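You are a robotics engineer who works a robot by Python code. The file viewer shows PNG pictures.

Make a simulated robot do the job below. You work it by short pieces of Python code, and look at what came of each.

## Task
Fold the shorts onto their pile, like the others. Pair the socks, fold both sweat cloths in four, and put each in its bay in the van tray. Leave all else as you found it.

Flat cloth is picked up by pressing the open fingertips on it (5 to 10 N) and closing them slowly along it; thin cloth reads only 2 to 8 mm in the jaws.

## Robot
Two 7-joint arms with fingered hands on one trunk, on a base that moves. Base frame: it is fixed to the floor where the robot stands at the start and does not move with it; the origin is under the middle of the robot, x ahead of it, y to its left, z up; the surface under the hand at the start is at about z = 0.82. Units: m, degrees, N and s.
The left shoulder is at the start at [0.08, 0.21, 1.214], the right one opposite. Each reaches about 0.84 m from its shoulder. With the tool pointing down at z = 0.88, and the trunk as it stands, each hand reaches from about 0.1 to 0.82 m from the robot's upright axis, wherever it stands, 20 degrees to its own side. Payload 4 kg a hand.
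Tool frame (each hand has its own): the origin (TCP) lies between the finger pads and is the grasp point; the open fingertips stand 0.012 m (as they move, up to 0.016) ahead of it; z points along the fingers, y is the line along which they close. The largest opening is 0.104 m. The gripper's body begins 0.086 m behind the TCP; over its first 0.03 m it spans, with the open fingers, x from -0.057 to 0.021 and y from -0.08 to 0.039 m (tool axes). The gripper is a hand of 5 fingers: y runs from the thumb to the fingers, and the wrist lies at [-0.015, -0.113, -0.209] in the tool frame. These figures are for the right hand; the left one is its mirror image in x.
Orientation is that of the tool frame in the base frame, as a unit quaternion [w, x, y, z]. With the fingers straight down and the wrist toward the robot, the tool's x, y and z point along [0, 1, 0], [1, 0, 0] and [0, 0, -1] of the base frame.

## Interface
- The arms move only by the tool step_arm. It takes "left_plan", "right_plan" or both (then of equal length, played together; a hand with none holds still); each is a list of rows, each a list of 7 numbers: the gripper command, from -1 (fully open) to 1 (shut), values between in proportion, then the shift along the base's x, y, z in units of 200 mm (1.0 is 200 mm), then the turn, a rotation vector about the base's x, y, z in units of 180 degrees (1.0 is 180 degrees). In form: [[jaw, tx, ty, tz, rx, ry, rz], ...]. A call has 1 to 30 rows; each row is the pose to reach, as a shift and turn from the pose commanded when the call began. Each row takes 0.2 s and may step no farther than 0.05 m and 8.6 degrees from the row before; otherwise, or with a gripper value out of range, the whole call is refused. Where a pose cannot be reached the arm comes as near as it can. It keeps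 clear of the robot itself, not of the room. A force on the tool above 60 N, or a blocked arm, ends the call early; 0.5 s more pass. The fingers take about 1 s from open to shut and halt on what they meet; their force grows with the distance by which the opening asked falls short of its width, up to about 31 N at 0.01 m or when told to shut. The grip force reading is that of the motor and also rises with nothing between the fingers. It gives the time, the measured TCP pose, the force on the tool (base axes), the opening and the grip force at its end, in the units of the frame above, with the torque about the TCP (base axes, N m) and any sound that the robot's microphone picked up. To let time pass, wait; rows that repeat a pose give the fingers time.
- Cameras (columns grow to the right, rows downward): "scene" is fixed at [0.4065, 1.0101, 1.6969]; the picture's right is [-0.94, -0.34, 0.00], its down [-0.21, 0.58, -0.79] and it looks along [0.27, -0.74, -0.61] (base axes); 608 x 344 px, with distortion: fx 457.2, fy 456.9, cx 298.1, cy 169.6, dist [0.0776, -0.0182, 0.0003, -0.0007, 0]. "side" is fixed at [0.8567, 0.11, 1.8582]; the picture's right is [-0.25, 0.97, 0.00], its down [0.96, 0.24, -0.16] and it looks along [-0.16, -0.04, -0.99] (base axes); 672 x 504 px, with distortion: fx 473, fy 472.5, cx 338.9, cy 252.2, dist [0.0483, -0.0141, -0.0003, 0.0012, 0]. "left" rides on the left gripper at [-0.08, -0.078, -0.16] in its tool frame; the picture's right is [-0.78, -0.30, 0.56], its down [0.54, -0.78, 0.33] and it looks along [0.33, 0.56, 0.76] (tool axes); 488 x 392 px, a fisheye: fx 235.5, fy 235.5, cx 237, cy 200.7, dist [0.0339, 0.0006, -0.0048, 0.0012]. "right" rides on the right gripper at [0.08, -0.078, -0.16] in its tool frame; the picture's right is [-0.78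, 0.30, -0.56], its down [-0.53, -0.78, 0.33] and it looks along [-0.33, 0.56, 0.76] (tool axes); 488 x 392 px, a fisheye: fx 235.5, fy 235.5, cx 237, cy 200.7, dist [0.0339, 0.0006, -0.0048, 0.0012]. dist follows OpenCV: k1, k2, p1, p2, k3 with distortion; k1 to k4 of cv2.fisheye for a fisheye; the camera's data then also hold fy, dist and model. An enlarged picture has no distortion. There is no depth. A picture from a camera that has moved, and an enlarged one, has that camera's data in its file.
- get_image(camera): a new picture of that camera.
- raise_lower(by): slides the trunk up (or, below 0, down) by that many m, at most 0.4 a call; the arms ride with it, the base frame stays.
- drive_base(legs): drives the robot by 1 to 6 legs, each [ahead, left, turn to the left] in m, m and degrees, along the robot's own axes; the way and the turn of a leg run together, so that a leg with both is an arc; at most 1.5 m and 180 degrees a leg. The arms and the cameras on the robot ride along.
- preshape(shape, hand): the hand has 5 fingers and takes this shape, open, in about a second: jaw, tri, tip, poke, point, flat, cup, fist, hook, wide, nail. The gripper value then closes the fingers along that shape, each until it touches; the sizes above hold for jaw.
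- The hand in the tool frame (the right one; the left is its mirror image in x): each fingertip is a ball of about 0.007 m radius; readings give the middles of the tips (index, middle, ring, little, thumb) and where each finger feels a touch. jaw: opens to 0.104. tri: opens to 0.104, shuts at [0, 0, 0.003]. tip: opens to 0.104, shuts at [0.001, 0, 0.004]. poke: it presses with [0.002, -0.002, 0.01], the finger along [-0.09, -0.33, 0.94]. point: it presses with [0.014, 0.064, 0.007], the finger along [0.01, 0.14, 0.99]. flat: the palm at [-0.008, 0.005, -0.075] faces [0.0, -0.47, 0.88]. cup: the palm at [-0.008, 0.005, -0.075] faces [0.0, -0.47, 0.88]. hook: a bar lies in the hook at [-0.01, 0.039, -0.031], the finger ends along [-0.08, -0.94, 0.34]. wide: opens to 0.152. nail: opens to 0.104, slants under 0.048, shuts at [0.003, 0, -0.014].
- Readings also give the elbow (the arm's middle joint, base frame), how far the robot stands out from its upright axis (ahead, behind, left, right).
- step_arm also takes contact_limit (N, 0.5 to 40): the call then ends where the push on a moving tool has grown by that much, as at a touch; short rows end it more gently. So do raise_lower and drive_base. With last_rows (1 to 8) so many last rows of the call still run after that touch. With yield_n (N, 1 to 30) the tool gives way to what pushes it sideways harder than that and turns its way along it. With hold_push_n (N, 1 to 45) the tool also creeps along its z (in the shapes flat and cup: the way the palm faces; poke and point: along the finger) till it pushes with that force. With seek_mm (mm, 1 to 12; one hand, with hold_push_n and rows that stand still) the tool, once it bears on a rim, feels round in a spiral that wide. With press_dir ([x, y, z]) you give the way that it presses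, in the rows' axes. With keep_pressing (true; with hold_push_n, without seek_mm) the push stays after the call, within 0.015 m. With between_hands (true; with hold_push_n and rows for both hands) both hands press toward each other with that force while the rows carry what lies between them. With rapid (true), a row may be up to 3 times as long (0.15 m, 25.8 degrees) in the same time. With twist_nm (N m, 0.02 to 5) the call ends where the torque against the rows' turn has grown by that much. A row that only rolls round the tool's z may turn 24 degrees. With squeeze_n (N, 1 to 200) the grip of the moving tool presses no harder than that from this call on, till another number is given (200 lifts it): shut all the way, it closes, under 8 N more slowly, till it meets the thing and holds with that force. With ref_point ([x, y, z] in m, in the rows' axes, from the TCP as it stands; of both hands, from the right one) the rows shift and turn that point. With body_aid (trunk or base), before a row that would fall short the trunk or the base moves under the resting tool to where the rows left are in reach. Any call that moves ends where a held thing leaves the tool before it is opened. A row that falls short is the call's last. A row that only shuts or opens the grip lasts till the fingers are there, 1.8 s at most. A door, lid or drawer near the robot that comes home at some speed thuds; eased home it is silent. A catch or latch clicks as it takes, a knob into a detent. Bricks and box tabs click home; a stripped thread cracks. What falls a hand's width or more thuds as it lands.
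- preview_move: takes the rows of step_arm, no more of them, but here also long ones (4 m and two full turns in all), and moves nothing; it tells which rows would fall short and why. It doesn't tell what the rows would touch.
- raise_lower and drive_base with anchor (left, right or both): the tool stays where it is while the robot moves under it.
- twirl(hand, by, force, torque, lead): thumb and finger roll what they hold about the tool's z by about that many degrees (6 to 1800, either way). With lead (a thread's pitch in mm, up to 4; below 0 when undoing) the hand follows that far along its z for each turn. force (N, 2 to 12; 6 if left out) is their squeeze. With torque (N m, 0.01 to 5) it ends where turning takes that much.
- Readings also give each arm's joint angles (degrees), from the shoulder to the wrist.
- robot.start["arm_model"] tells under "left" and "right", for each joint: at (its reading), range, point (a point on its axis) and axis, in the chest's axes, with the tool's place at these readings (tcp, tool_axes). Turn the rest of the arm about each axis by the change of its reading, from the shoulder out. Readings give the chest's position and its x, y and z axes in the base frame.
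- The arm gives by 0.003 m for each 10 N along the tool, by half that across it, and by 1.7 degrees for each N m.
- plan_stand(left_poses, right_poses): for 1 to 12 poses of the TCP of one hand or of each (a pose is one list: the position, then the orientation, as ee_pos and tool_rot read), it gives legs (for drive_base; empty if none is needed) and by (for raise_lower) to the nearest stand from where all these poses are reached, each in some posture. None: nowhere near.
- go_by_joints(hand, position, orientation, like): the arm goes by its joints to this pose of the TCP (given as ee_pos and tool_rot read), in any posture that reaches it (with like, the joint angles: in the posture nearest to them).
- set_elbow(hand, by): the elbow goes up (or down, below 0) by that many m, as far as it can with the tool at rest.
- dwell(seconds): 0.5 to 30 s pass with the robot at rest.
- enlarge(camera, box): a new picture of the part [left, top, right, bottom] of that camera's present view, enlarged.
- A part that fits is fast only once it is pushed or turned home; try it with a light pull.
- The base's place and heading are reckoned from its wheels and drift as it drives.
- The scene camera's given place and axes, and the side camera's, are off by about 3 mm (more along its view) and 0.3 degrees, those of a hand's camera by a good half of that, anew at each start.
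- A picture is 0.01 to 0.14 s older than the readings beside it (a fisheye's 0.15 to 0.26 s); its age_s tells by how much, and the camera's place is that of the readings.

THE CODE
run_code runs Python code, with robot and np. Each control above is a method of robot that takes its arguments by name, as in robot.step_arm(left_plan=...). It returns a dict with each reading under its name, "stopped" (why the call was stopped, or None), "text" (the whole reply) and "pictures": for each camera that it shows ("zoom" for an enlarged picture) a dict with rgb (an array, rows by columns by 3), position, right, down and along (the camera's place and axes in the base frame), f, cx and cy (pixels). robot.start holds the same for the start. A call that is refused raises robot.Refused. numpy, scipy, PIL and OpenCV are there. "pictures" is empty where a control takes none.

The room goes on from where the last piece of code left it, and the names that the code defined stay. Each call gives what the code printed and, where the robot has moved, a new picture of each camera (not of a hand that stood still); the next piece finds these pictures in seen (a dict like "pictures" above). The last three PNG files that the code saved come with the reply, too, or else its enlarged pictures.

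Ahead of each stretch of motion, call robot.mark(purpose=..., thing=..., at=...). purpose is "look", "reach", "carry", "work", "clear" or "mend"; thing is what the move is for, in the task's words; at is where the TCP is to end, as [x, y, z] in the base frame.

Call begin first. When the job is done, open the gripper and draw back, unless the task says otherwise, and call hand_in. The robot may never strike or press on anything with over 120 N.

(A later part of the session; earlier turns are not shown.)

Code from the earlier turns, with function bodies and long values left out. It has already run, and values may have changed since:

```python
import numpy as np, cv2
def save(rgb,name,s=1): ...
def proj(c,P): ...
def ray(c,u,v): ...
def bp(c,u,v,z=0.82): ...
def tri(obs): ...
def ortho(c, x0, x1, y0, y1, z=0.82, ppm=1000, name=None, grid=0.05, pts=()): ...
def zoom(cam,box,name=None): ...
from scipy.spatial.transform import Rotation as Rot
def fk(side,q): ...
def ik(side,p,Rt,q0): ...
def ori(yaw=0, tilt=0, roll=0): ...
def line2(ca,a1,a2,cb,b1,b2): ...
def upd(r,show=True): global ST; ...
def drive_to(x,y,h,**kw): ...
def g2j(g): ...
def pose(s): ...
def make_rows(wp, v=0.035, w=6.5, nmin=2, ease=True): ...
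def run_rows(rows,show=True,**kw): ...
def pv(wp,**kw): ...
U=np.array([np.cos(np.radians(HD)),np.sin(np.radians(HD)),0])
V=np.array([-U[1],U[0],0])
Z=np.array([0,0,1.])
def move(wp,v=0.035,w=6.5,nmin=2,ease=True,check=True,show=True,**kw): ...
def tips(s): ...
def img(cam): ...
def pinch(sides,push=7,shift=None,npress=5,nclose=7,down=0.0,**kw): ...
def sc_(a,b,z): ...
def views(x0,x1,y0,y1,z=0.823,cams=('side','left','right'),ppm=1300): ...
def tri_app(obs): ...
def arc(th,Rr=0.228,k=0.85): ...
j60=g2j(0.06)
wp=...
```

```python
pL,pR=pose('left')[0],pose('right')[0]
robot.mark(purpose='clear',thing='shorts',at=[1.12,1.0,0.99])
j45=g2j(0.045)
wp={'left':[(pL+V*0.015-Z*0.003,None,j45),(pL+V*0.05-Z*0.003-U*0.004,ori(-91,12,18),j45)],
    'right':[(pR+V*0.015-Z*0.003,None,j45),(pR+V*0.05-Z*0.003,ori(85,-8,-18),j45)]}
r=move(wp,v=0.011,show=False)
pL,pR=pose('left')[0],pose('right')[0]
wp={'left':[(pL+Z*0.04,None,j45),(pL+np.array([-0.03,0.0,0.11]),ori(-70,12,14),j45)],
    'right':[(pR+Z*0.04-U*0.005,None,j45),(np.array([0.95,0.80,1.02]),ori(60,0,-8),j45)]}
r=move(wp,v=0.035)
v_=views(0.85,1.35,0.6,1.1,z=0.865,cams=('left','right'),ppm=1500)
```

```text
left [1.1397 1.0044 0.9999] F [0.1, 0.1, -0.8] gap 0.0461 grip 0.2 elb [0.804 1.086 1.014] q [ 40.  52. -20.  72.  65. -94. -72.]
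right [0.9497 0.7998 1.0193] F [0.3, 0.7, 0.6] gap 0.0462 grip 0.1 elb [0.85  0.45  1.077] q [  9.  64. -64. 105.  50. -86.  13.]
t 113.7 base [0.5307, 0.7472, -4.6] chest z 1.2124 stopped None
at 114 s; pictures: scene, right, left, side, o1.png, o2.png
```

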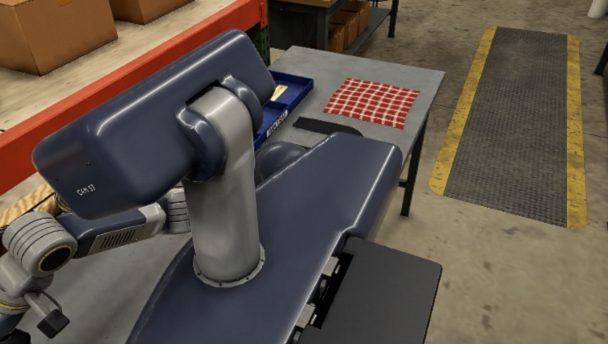

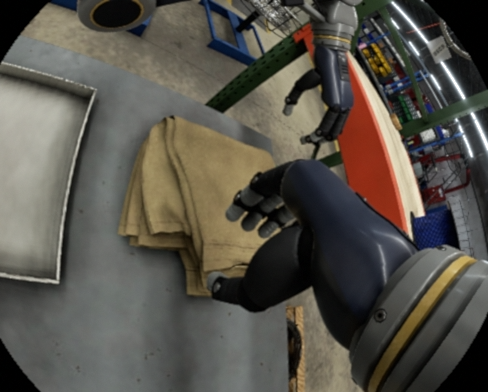

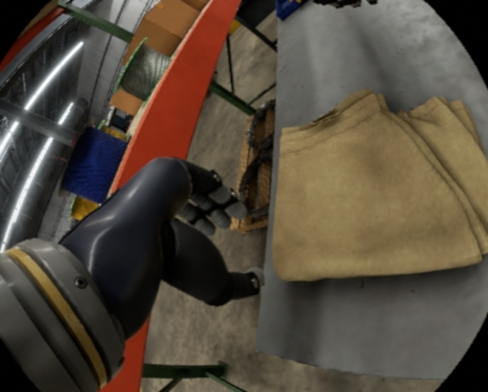

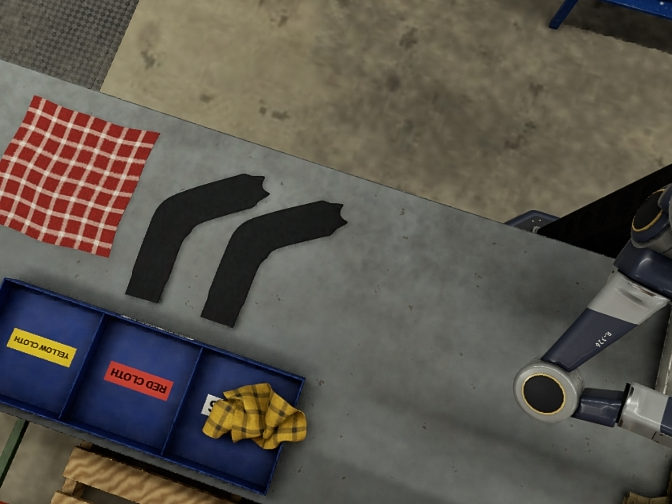

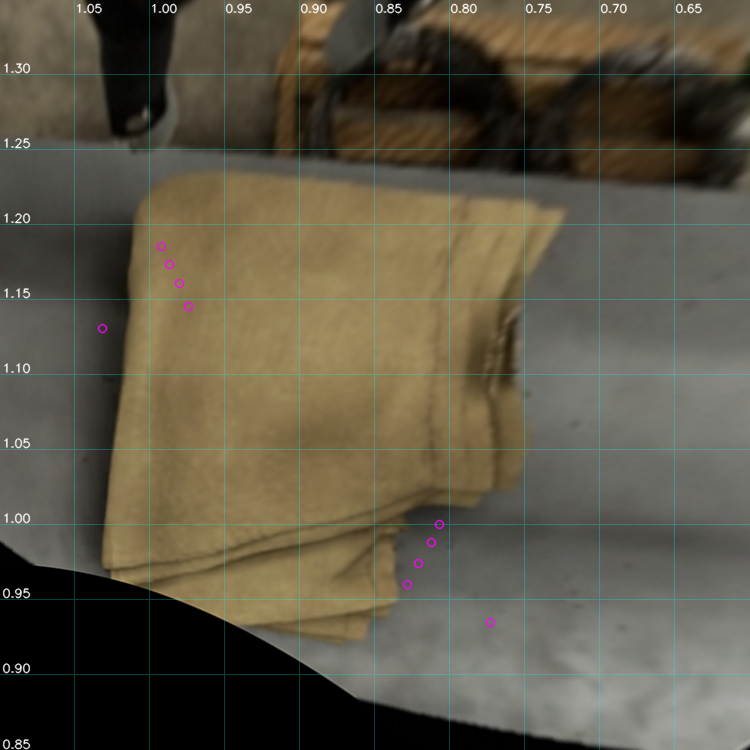

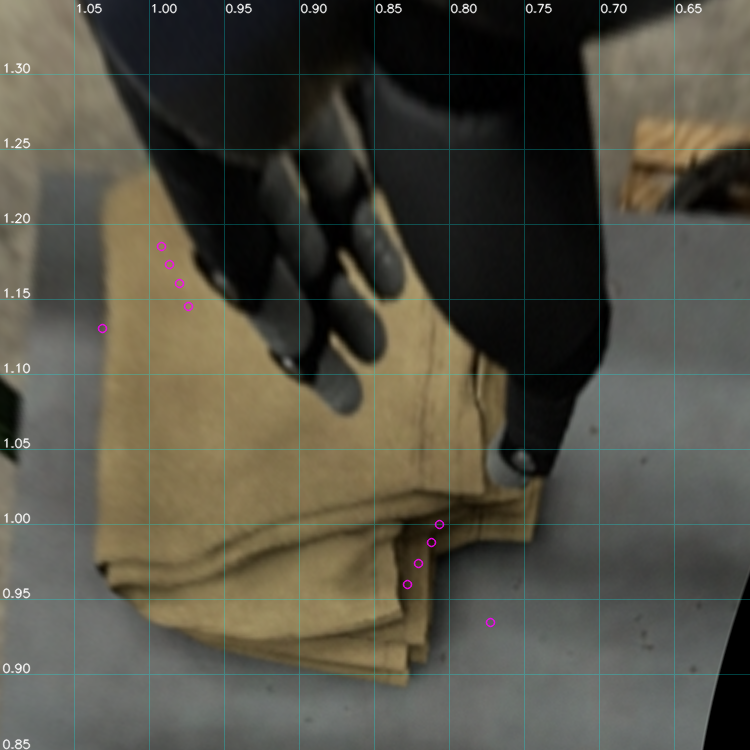

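```python
zA=zoom('left',[260,70,488,300],'z1.png');zB=zoom('right',[105,100,300,305],'z2.png');zC=zoom('side',[600,440,672,504],'z3.png')
print('spine near',tri_app([(v_['left'],0.972,1.03,.865),(v_['right'],0.975,1.035,.865)]))
print('waist near',tri_app([(v_['left'],1.022,0.768,.865),(v_['right'],1.02,0.778,.865)]))
```

```text
spine near (array([0.9725, 1.0307, 0.8701]), array([0., 0.]))
waist near (array([1.0193, 0.7771, 0.8706]), array([0.0026, 0.0026]))
at 114 s; pictures: z1.png, z2.png, z3.png
```

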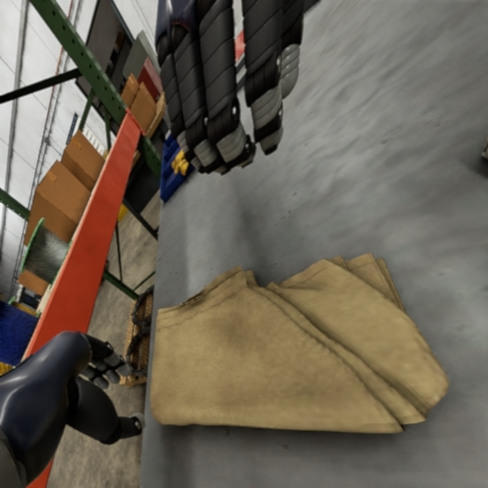

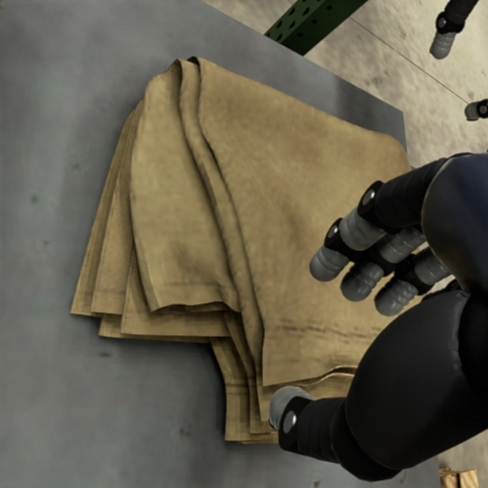

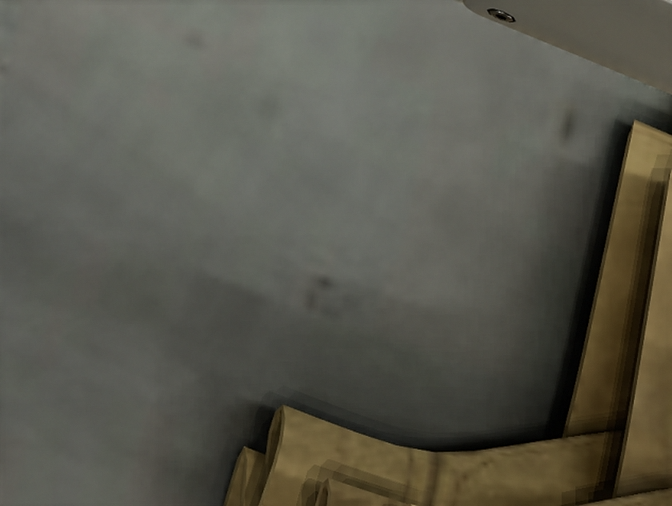

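```python
zS=zoom('side',[110,160,360,340])
raw=ortho(zS,0.52,0.95,-0.42,0.12,z=0.819,name='o1.png',ppm=2000)
def chk(base,items,dz=0,q0=None):
    bx,by,h=base;Rb=Rot.from_euler('z',h,degrees=True).as_matrix();qs={'left':np.array([3,34,-1,83,2,-80,-1.]),'right':np.array([6,34,-5,83,3,-80,0.])}
    if q0: qs.update(q0)
    for s,p,R in items:
        q,e,er,pts=ik(s,Rb.T@(np.array(p)-[bx,by,1.214+dz]),Rb.T@R,qs[s]);qs[s]=q
        print(s,np.round(p,3),np.round(q),'err',round(e,4),round(er,1),'elbow',np.round(Rb@pts[3]+[bx,by,1.214+dz],3))
chk((0.22,-0.15,-4.3),[('right',[.87,-.325,.835],ori(0)),('right',[.83,-.25,.96],ori(0)),('right',[.88,-.15,.835],ori(-2)),
 ('left',[.605,-.165,.835],ori(-60)),('left',[.56,-.09,.96],ori(-60)),('left',[.62,.02,.835],ori(-60)),
 ('left',[.87,-.15,.835],ori(-6)),('left',[.75,-.09,.98],ori(-30,12)),('left',[.64,0,.85],ori(-59,30))])
```

```text
right [ 0.87  -0.325  0.835] [ -3.  41.  -8.  58.   1. -62.   6.] err 0.0 0.0 elbow [ 0.465 -0.371  0.977]
right [ 0.83 -0.25  0.96] [-11.  47. -10.  76.  -2. -86.  15.] err 0.0 0.0 elbow [ 0.485 -0.344  0.994]
right [ 0.88  -0.15   0.835] [-23.  53. -13.  39.  -9. -59.  34.] err 0.0 0.0 elbow [ 0.499 -0.297  1.019]
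left [ 0.605 -0.165  0.835] [ -8.   4. -13. 108.  21. -81. -32.] err 0.0 0.0 elbow [0.317 0.057 0.914]
left [ 0.56 -0.09  0.96] [   0.   12.   -7.  131.   31. -113.  -29.] err 0.0 0.0 elbow [0.357 0.053 0.917]
left [0.62  0.02  0.835] [ 14.   4.   6. 108.  36. -99. -66.] err 0.0 0.0 elbow [0.316 0.052 0.914]
left [ 0.87  -0.15   0.835] [-17.  42.  -1.  57. -10. -63.  18.] err 0.0 0.0 elbow [ 0.487 -0.012  0.979]
left [ 0.75 -0.09  0.98] [ -6.  26.   0. 108.  15. -87. -14.] err 0.0 0.0 elbow [0.426 0.034 0.937]
left [0.64 0.   0.85] [ 13.  -1.  19.  99.  67. -90. -82.] err 0.0 0.0 elbow [0.288 0.043 0.915]
at 114 s; pictures: o1.png
```

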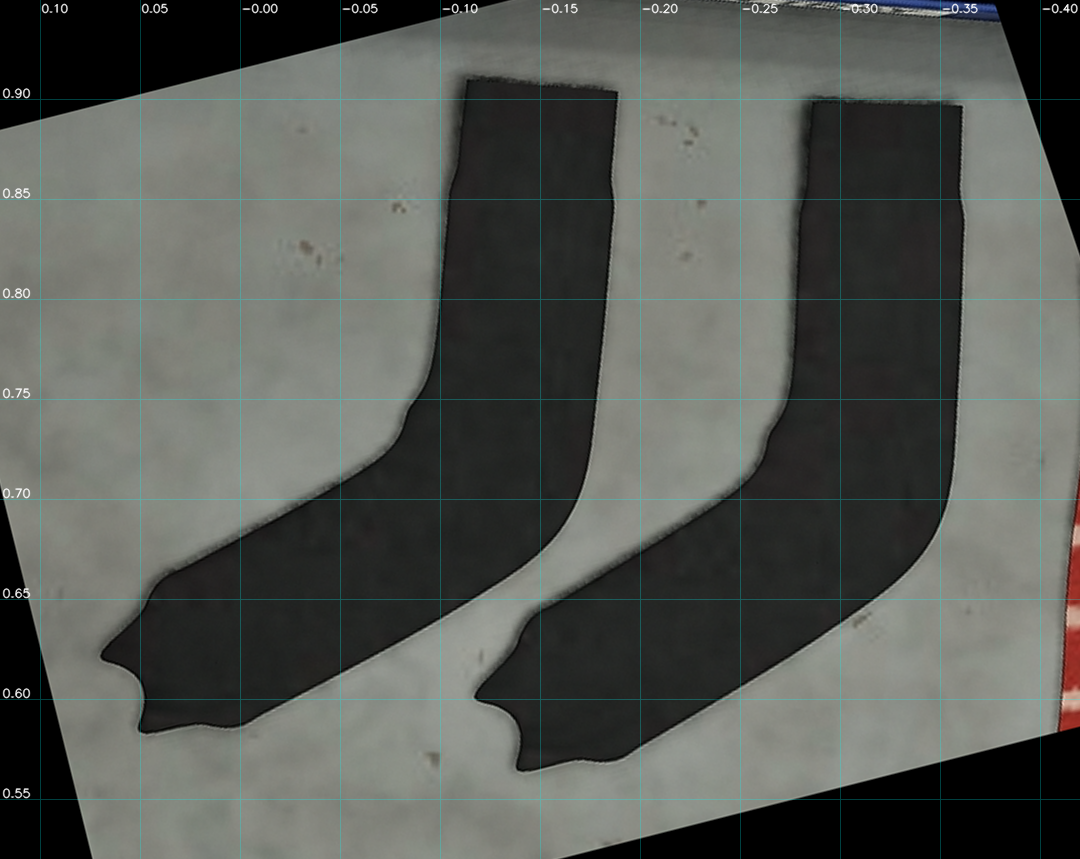

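```python
robot.mark(purpose='reach',thing='socks',at=[0.64,-0.10,1.02])
r=drive_to(0.22,-0.15,-4.3)
v_=views(0.5,1.0,-0.45,0.15,z=0.819,cams=('left','right','side'),ppm=1500)
```

```text
left [0.8235 0.1163 1.0003] F [0.3, -0.3, 0.4] gap 0.0461 grip 0.0 elb [0.492 0.204 1.012] q [ 40.  52. -20.  72.  65. -94. -72.]
right [ 0.6307 -0.0842  1.0191] F [-0.7, 1.1, 0.3] gap 0.0462 grip 0.2 elb [ 0.528 -0.434  1.073] q [  9.  64. -64. 105.  51. -86.  13.]
t 118.8 base [0.2105, -0.1385, -5.6] chest z 1.2128 stopped None
at 119 s; pictures: scene, right, left, side, o1.png, o2.png, o3.png
```

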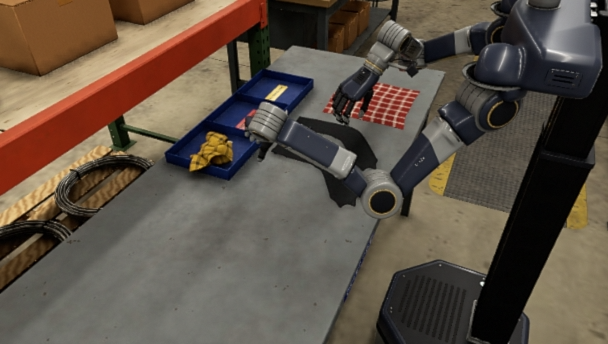

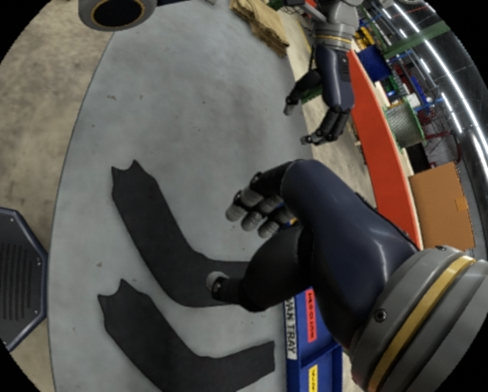

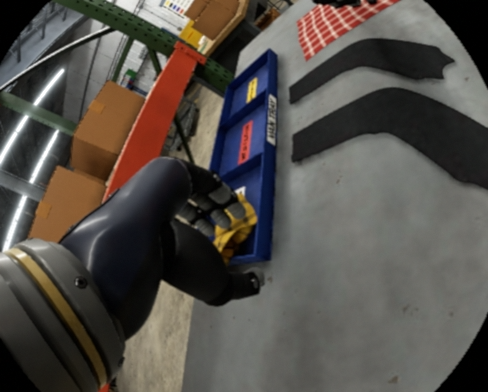

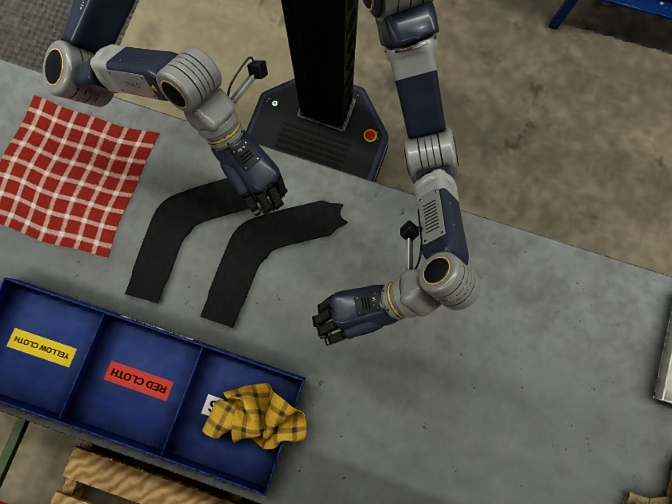

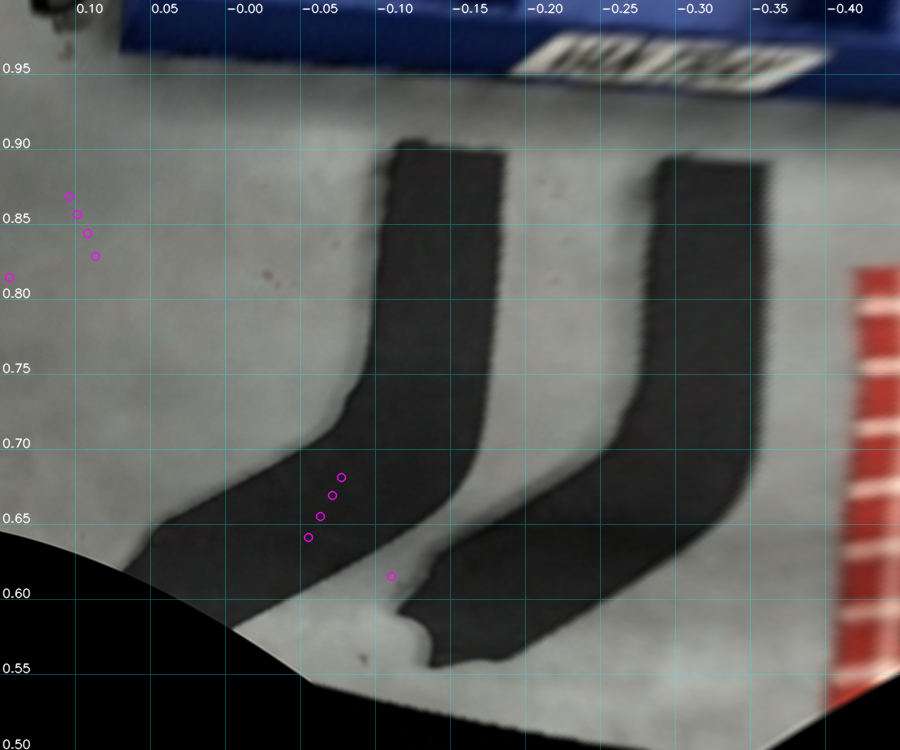

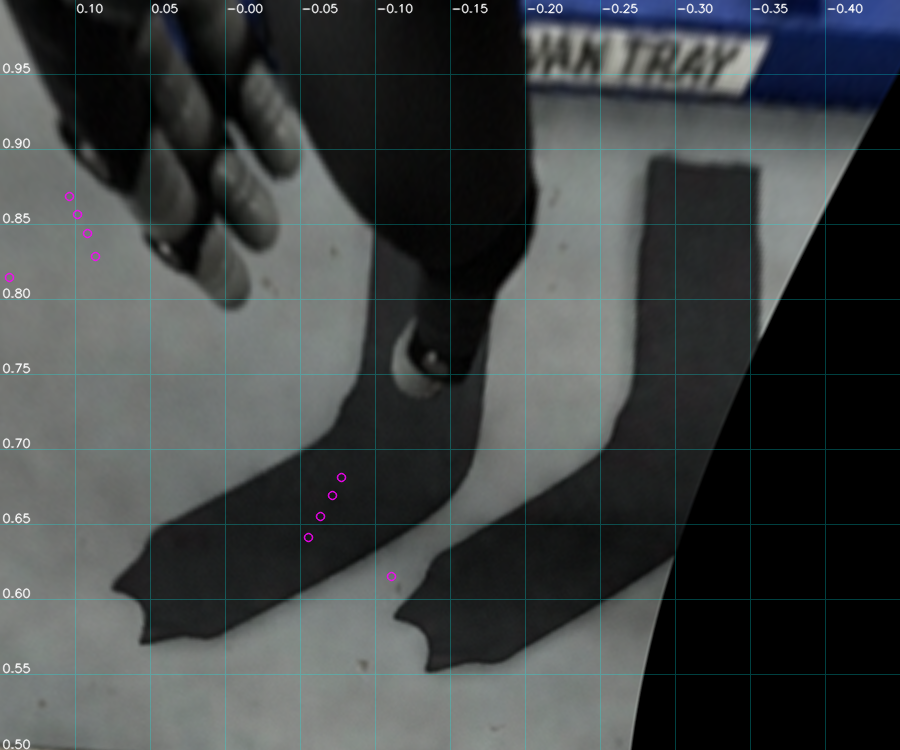

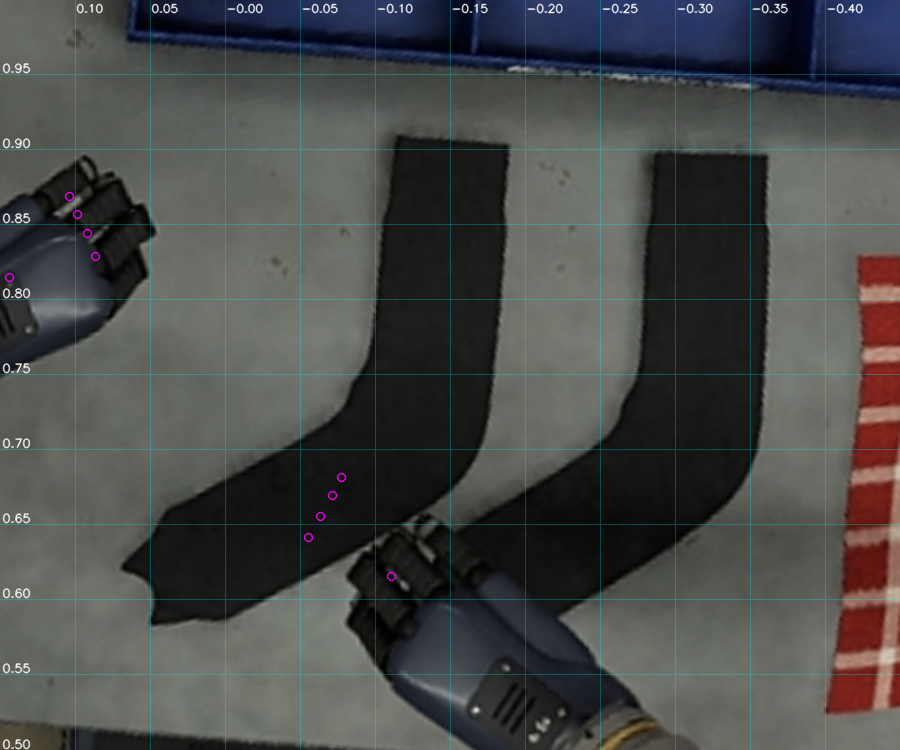

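```python
j34=g2j(0.034)
cB=np.array([0.857,-0.315,0.838]);tB=np.array([0.589,-0.167,0.838])
robot.mark(purpose='reach',thing='socks',at=cB.tolist())
wp={'left':[([0.72,0.03,0.96],ori(-64,6,6),j34),(tB+np.array([0.008,0.02,0.045]),ori(-60,0,0),j34),(tB,None,j34)],
    'right':[([0.76,-0.23,0.96],ori(25,0,-3),j34),(cB+np.array([-0.015,0.008,0.045]),ori(0,0,0),j34),(cB,None,j34)]}
r=move(wp,v=0.035)
v_=views(0.5,1.0,-0.45,0.15,z=0.82,cams=('left','right'),ppm=1500)
```

```text
left [ 0.589  -0.1683  0.8378] F [-0.4, 0.5, -0.3] gap 0.0353 grip 0.0 elb [0.315 0.083 0.917] q [ 18.   5. -44. 110.  20. -79. -26.]
right [ 0.8549 -0.3166  0.8395] F [0.1, 0.8, -0.2] gap 0.0354 grip 0.1 elb [ 0.474 -0.466  1.025] q [ 21.  53. -62.  61.  27. -59.  29.]
t 123.1 base [0.2106, -0.1385, -5.6] chest z 1.2126 stopped None
at 123 s; pictures: scene, right, left, side, o1.png, o2.png
```

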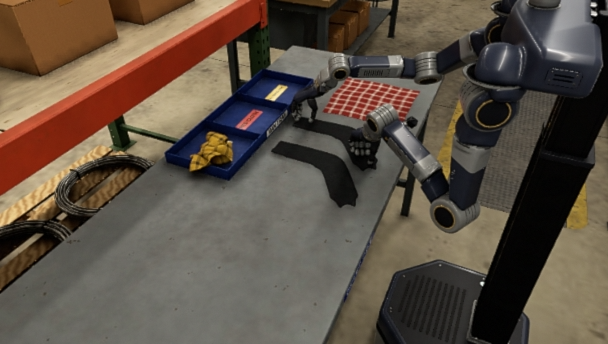

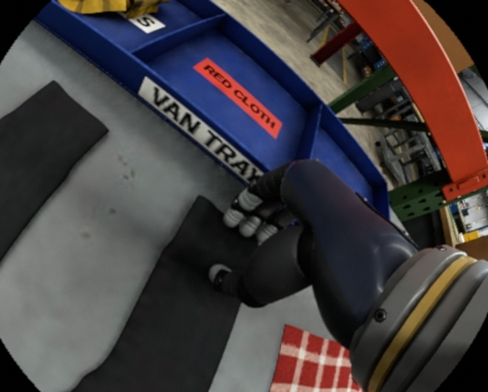

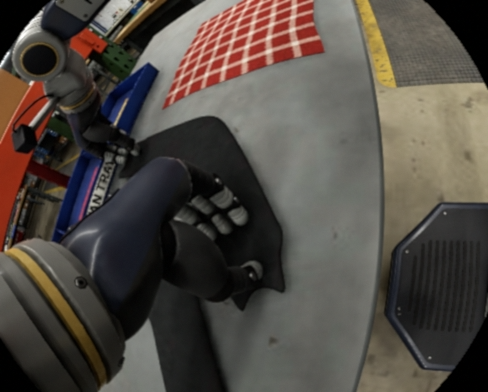

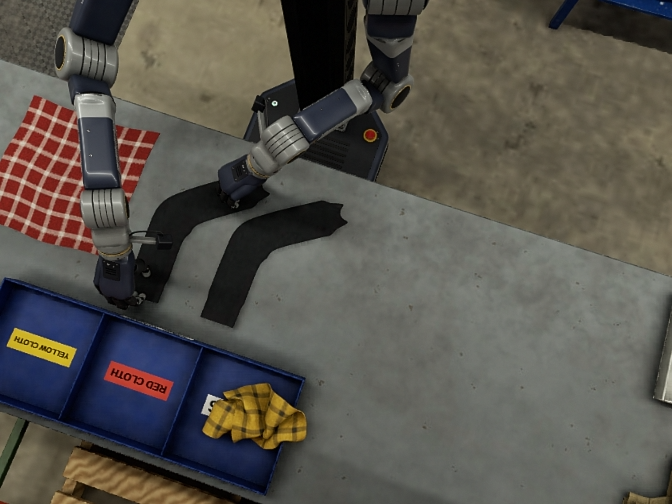

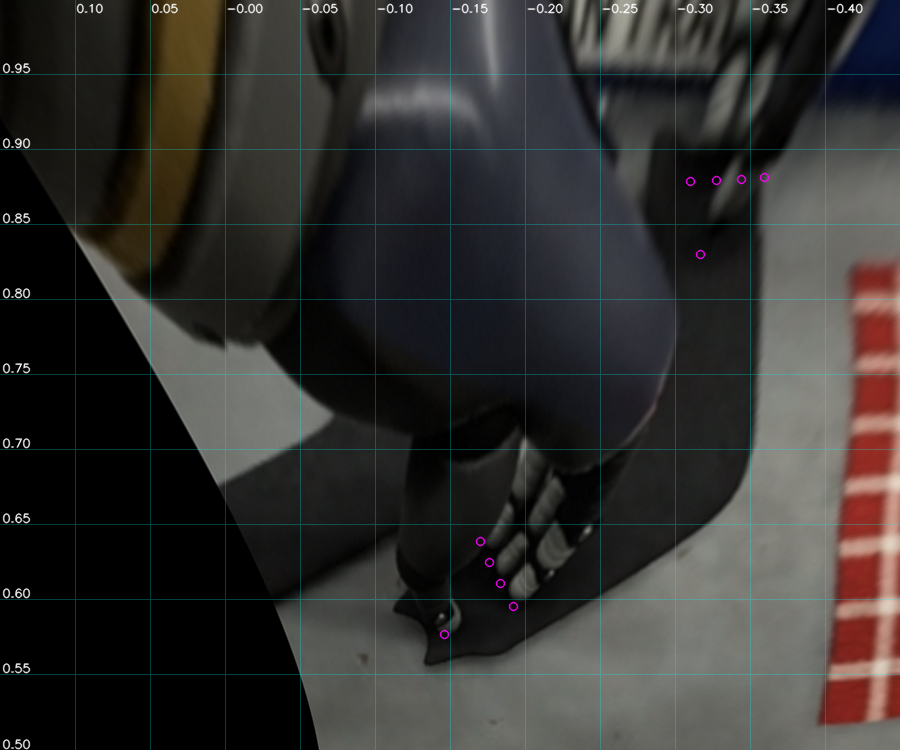

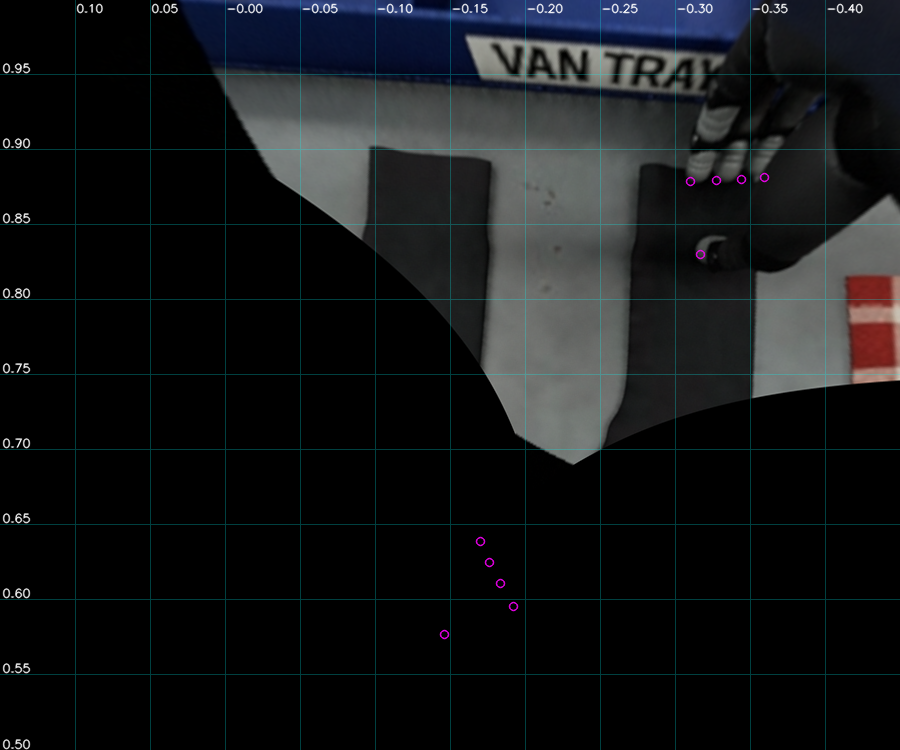

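```python
fA=np.array([0.5,-0.866,0]);X=np.array([1.,0,0]);Y=np.array([0,1.,0])
robot.mark(purpose='reach',thing='socks',at=(cB-X*0.02-Z*.008).tolist())
r=pinch(['left','right'],6,shift={'left':fA*0.013,'right':-X*0.021},down=0.004,npress=4,nclose=6)
print(np.round(tips('left'),3));print(np.round(tips('right'),3))
zA=zoom('left',[170,170,320,320],'z1.png');zB=zoom('right',[160,170,310,320],'z2.png')
ortho(img('side'),0.5,1.0,-0.45,0.15,z=0.82,name='o1.png',ppm=1500)
```

```text
left [ 0.5946 -0.1796  0.8328] F [-1.5, -1.5, 8.4] gap 0.0036 grip 31.0 elb [0.326 0.088 0.915] q [ 16.   7. -45. 107.  20. -77. -23.]
right [ 0.8352 -0.317   0.8317] F [0.6, -1.3, 8.0] gap 0.007 grip 31.2 elb [ 0.454 -0.472  1.01 ] q [ 24.  49. -63.  67.  24. -60.  30.]
t 125.8 base [0.2106, -0.1385, -5.6] chest z 1.2134 stopped None
[[ 0.593 -0.191  0.828]
 [ 0.607 -0.179  0.831]
 [ 0.62  -0.17   0.831]
 [ 0.635 -0.164  0.844]
 [ 0.594 -0.184  0.836]]
[[ 0.845 -0.314  0.829]
 [ 0.842 -0.328  0.831]
 [ 0.842 -0.346  0.832]
 [ 0.843 -0.361  0.844]
 [ 0.841 -0.318  0.836]]
at 126 s; pictures: scene, right, left, side, z1.png, z2.png, o1.png
```

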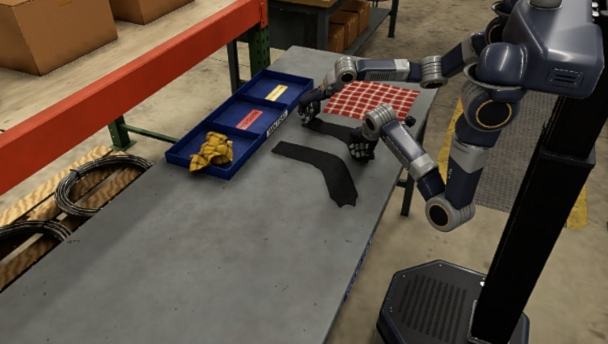

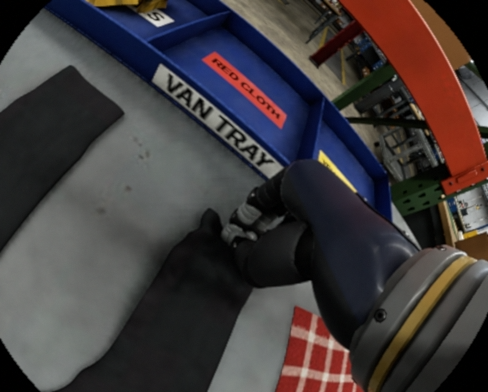

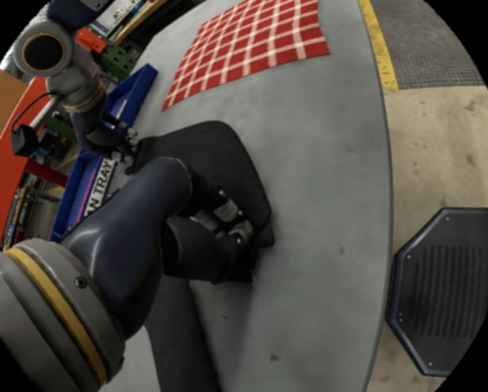

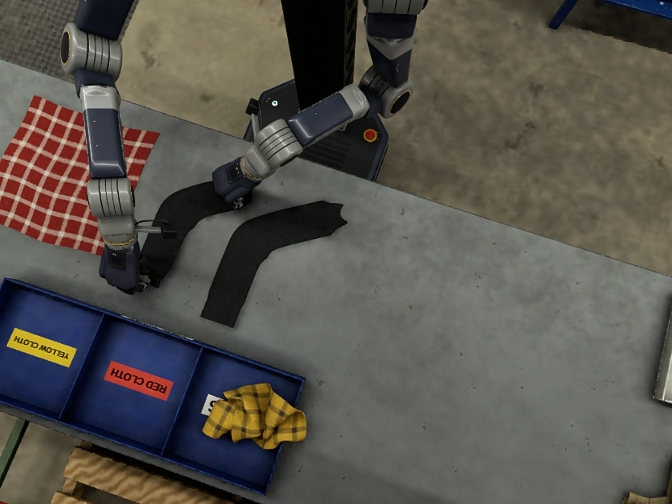

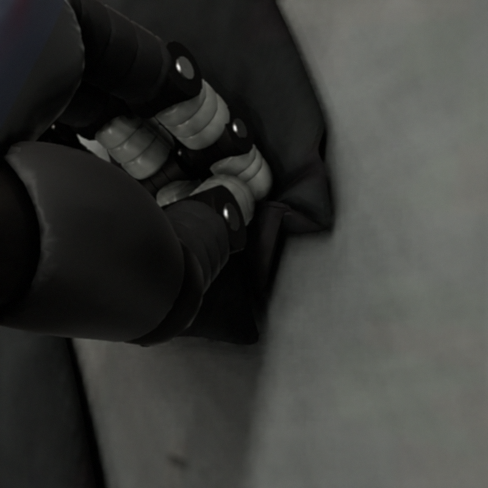

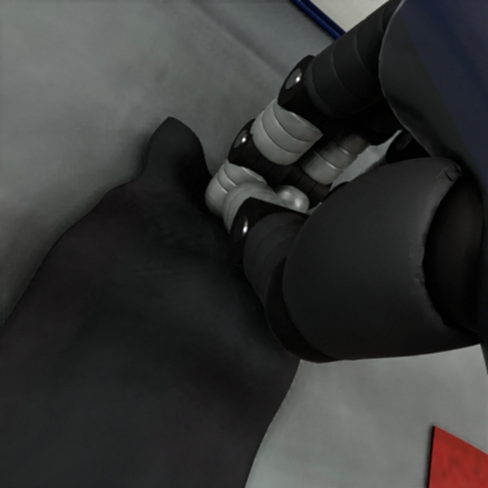

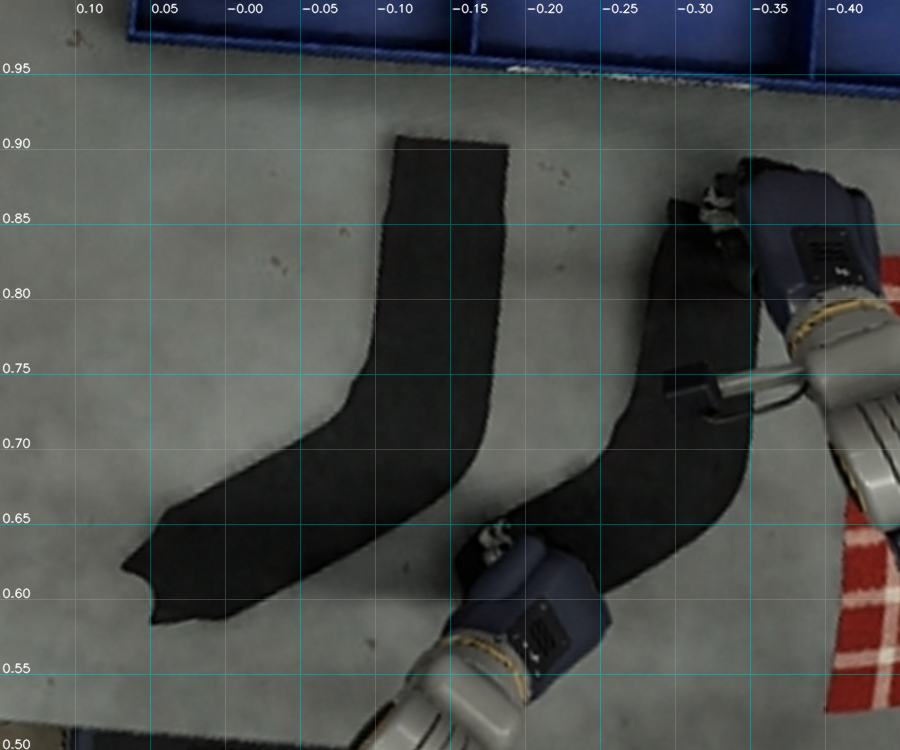

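```python
pL0,pR0=pose('left')[0],pose('right')[0]
robot.mark(purpose='carry',thing='socks',at=(pR0+np.array([0.0,0.012,0.05])).tolist())
d=np.array([-0.004,0.012,0.05])
r=move({'left':[(pL0+d,None,1)],'right':[(pR0+d,None,1)]},v=0.018)
zA=zoom('left',[150,120,350,320],'z1.png');zB=zoom('right',[130,170,310,350],'z2.png');zC=zoom('scene',[280,90,400,190],'z3.png')
```

```text
left [ 0.5961 -0.1779  0.8368] F [0.1, 0.1, 0.7] gap 0.0007 grip 30.7 elb [0.33  0.086 0.911] q [ 16.   7. -45. 108.  20. -78. -23.]
right [ 0.8325 -0.3139  0.8346] F [-0.7, 0.4, 1.8] gap 0.0 grip 0.1 elb [ 0.454 -0.472  1.01 ] q [ 24.  49. -62.  67.  24. -61.  30.]
t 127.2 base [0.2106, -0.1385, -5.6] chest z 1.2121 stopped stopped in row 3 (right hand): the held thing left the tool; the commanded pose is now the measured one
at 128 s; pictures: scene, right, left, side, z1.png, z2.png, z3.png
```

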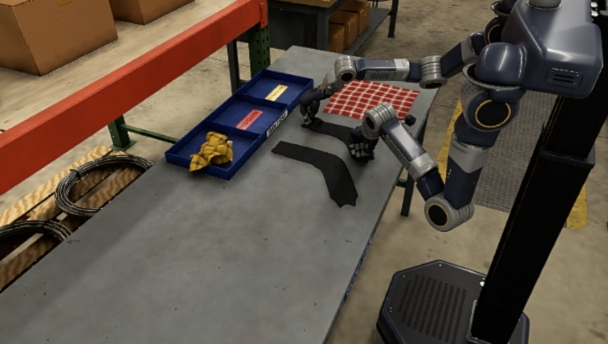

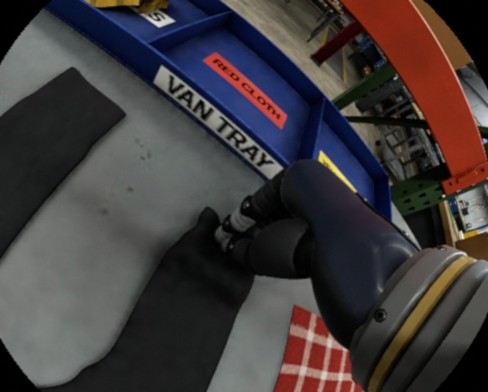

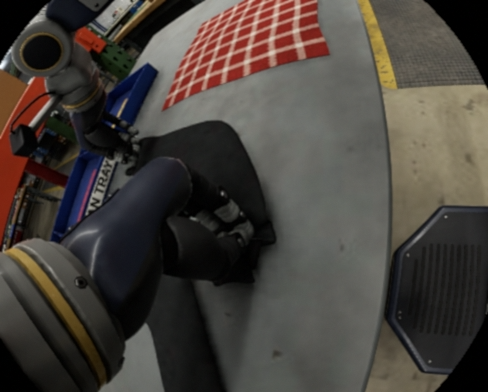

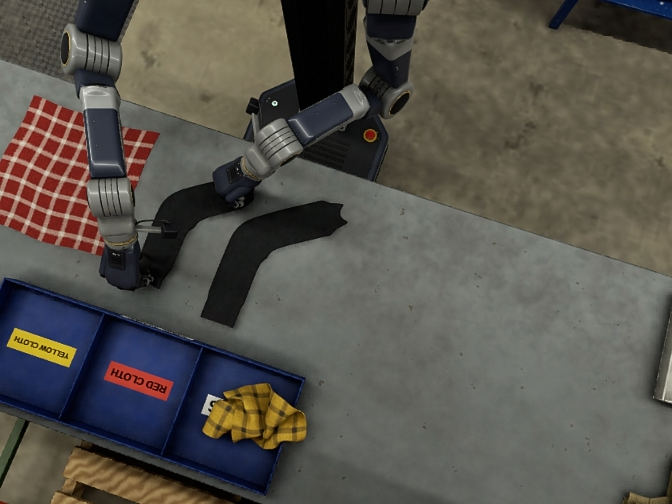

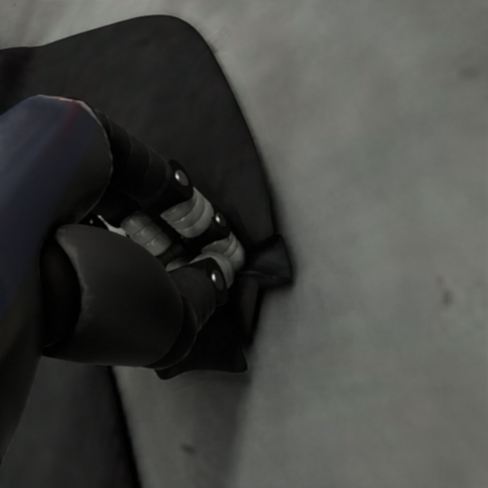

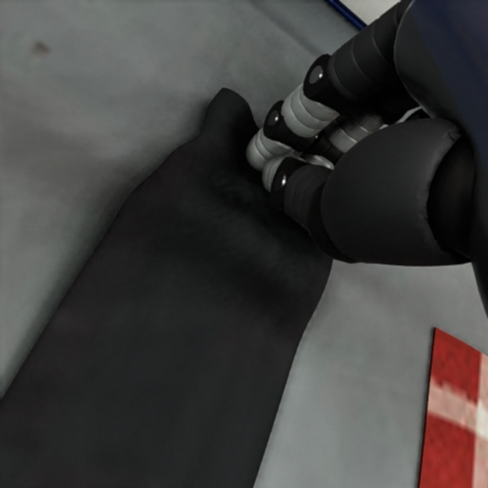

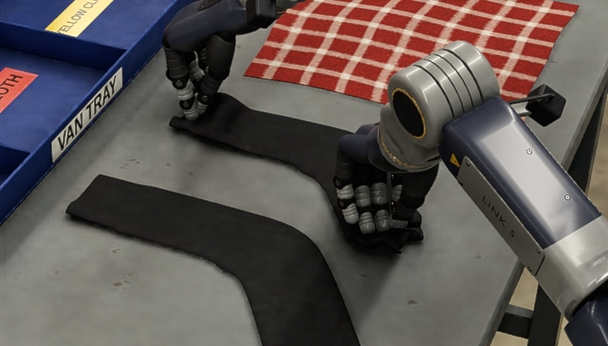

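```python
robot.mark(purpose='mend',thing='socks',at=[0.838,-0.314,0.846])
pL,pR=pose('left')[0],pose('right')[0]
r=move({'left':[(pL+Z*0.008,None,g2j(0.015)),([0.598,-0.183,0.848],ori(-60,2.5),j60)],'right':[(pR+Z*0.009,None,g2j(0.015)),([0.838,-0.312,0.848],ori(0,2.5),j60)]},v=0.004,nmin=5)
v_=views(0.5,1.0,-0.45,0.15,z=0.822,cams=('left','right'),ppm=1500)
zC=zoom('scene',[280,90,400,190],'z3.png')
```

```text
left [ 0.5978 -0.1848  0.8458] F [0.6, -0.5, -0.6] gap 0.056 grip 0.0 elb [0.331 0.084 0.914] q [ 16.   7. -44. 109.  21. -77. -23.]
right [ 0.8389 -0.312   0.8476] F [0.3, 1.2, 0.2] gap 0.0524 grip 0.1 elb [ 0.455 -0.472  1.007] q [ 24.  49. -62.  69.  22. -61.  31.]
t 129.5 base [0.2106, -0.1385, -5.6] chest z 1.2121 stopped None
at 130 s; pictures: scene, right, left, side, o1.png, o2.png, z3.png
```

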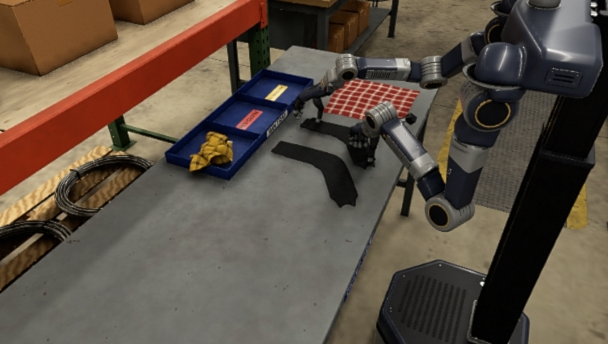

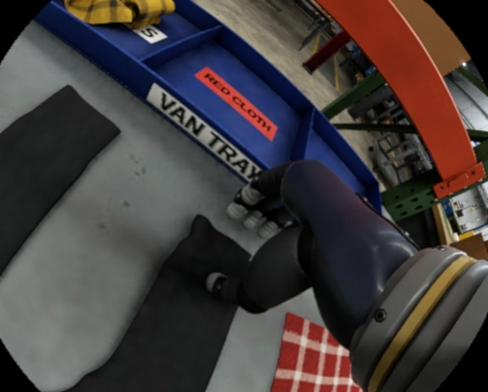

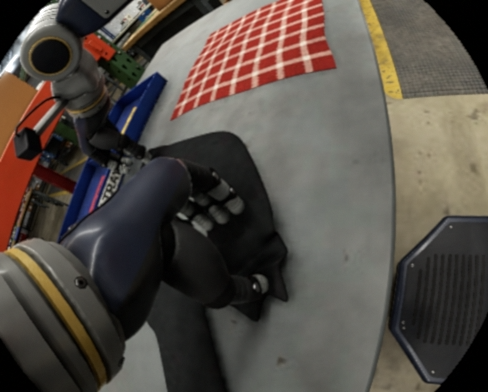

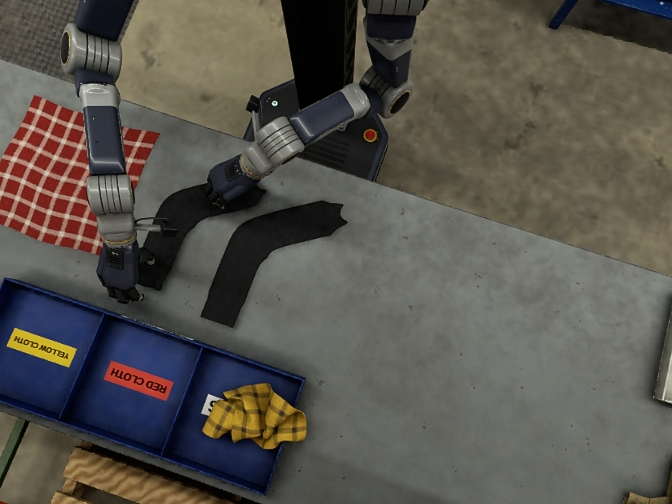

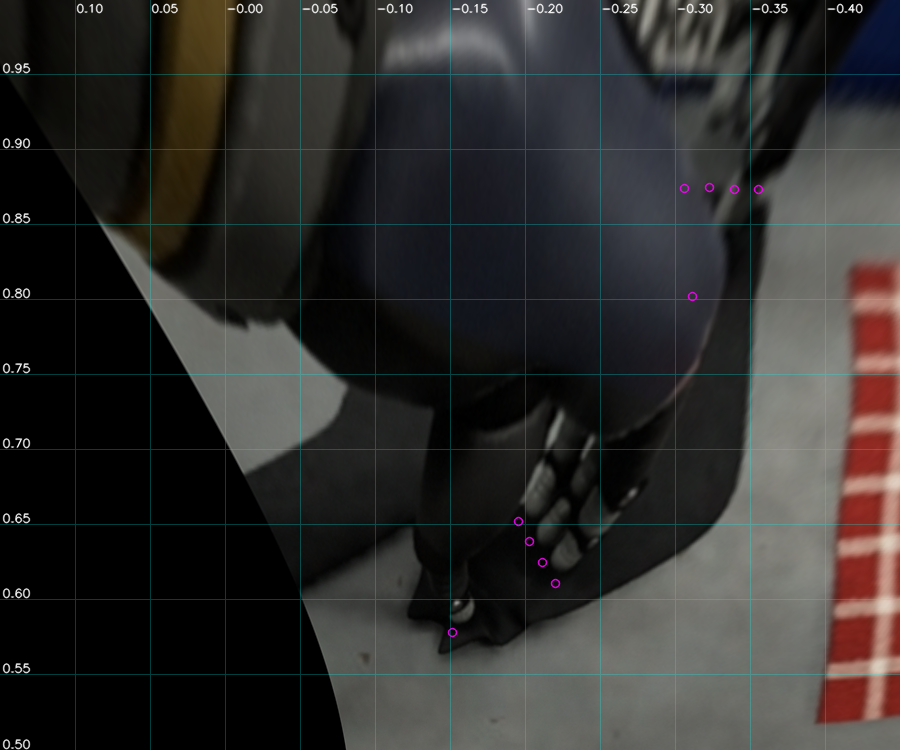

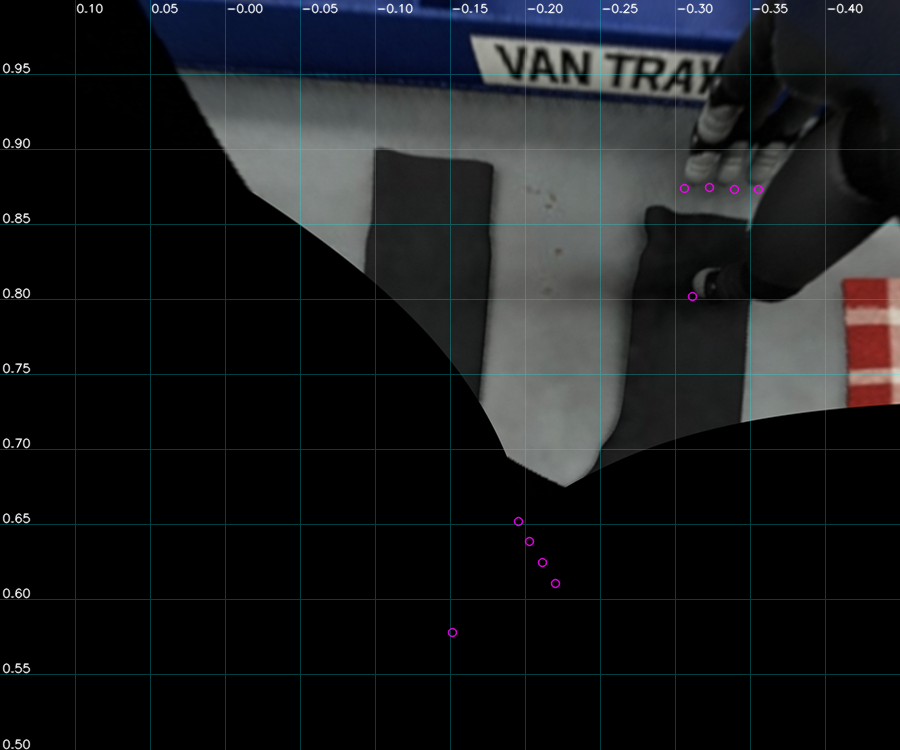

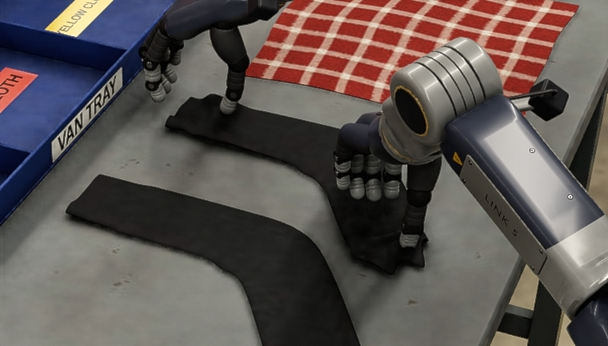

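```python
r=move({'left':[([0.602,-0.183,0.838],None,j60)],'right':[([0.814,-0.308,0.838],None,j60)]},v=0.012,show=False)
rows={s+'_plan':[[j60,0,0,-0.003/0.2,0,0,0]]*5 for s in ('left','right')}
r=run_rows(rows,hold_push_n=8)
print(r['text'])
print(np.round(tips('left'),4));print(np.round(tips('right'),4))
zA=zoom('left',[150,150,330,330],'z1.png');zB=zoom('right',[140,170,310,340],'z2.png')
```

```text
left [ 0.6017 -0.1817  0.8336] F [-0.2, 0.9, 8.0] gap 0.06 grip 0.0 elb [0.328 0.085 0.913] q [ 17.   7. -44. 106.  22. -75. -25.]
right [ 0.8145 -0.3081  0.8337] F [0.6, -0.4, 8.6] gap 0.0602 grip 0.0 elb [ 0.434 -0.472  0.99 ] q [ 27.  44. -63.  74.  19. -62.  32.]
t 132.3 base [0.2106, -0.1385, -5.6] chest z 1.2132 stopped None
time: 132.3
left_ee_pos: [0.6017, -0.1817, 0.8336]
left_tool_rot: [0.018, 0.966, 0.259, 0.004]
left_ft_force: [-0.2, 0.9, 8.0]
left_mean force: [-0.28, -0.23, 8.31]
left_moment: [0.3, 0.13, 0.01]
left_finger_gap: 0.06
left_finger_force: 0.0
left_shape: jaw
left_fingertips: [[-0.0061, 0.0374, 0.0039], [0.0103, 0.0367, 0.0045], [0.0265, 0.0365, 0.0], [0.0422, 0.0405, -0.0121], [-0.0002, -0.0382, 0.0029]]
left_joint angles: [16.7, 6.6, -43.9, 106.1, 21.6, -75.2, -24.9]
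left_elbow: [0.3283, 0.0853, 0.9132]
right_ee_pos: [0.8145, -0.3081, 0.8337]
right_tool_rot: [0.013, 0.707, 0.707, 0.015]
right_ft_force: [0.6, -0.4, 8.6]
right_mean force: [0.12, 0.46, 9.25]
right_moment: [0.02, 0.33, 0.03]
right_finger_gap: 0.0602
right_finger_force: 0.0
right_shape: jaw
right_fingertips: [[0.006, 0.0373, 0.0043], [-0.0104, 0.0361, 0.0043], [-0.0275, 0.0374, -0.0003], [-0.0422, 0.0382, -0.011], [-0.0003, -0.038, 0.0031]]
right_joint angles: [26.6, 44.3, -63.2, 74.1, 19.3, -61.6, 31.7]
right_elbow: [0.4338, -0.4718, 0.9901]
left joints allow a turn about the tool's z of: [150.0, -100.0]
right joints allow a turn about the tool's z of: [100.0, -100.0]
trunk travel left (down, up): [-0.588, 0.252]
robot x, y, heading: [0.2106, -0.1385, -5.6]
stands out: [0.685, 0.27, 0.292, 0.393]
chest position: [0.2138, -0.1339, 1.2132]
chest axes: [[0.9957, -0.0925, -0.0009], [0.0925, 0.9957, 0.0], [0.0009, -0.0001, 1.0]]
[[ 0.6152 -0.2172  0.8311]
 [ 0.629  -0.2084  0.8304]
 [ 0.6429 -0.2     0.8349]
 [ 0.6583 -0.1952  0.8471]
 [ 0.5825 -0.1488  0.8293]]
[[ 0.8519 -0.3021  0.8309]
 [ 0.8507 -0.3185  0.8308]
 [ 0.8519 -0.3356  0.8354]
 [ 0.8522 -0.3503  0.8461]
 [ 0.7767 -0.3084  0.8291]]
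at 132 s; pictures: scene, right, left, side, z1.png, z2.png
```

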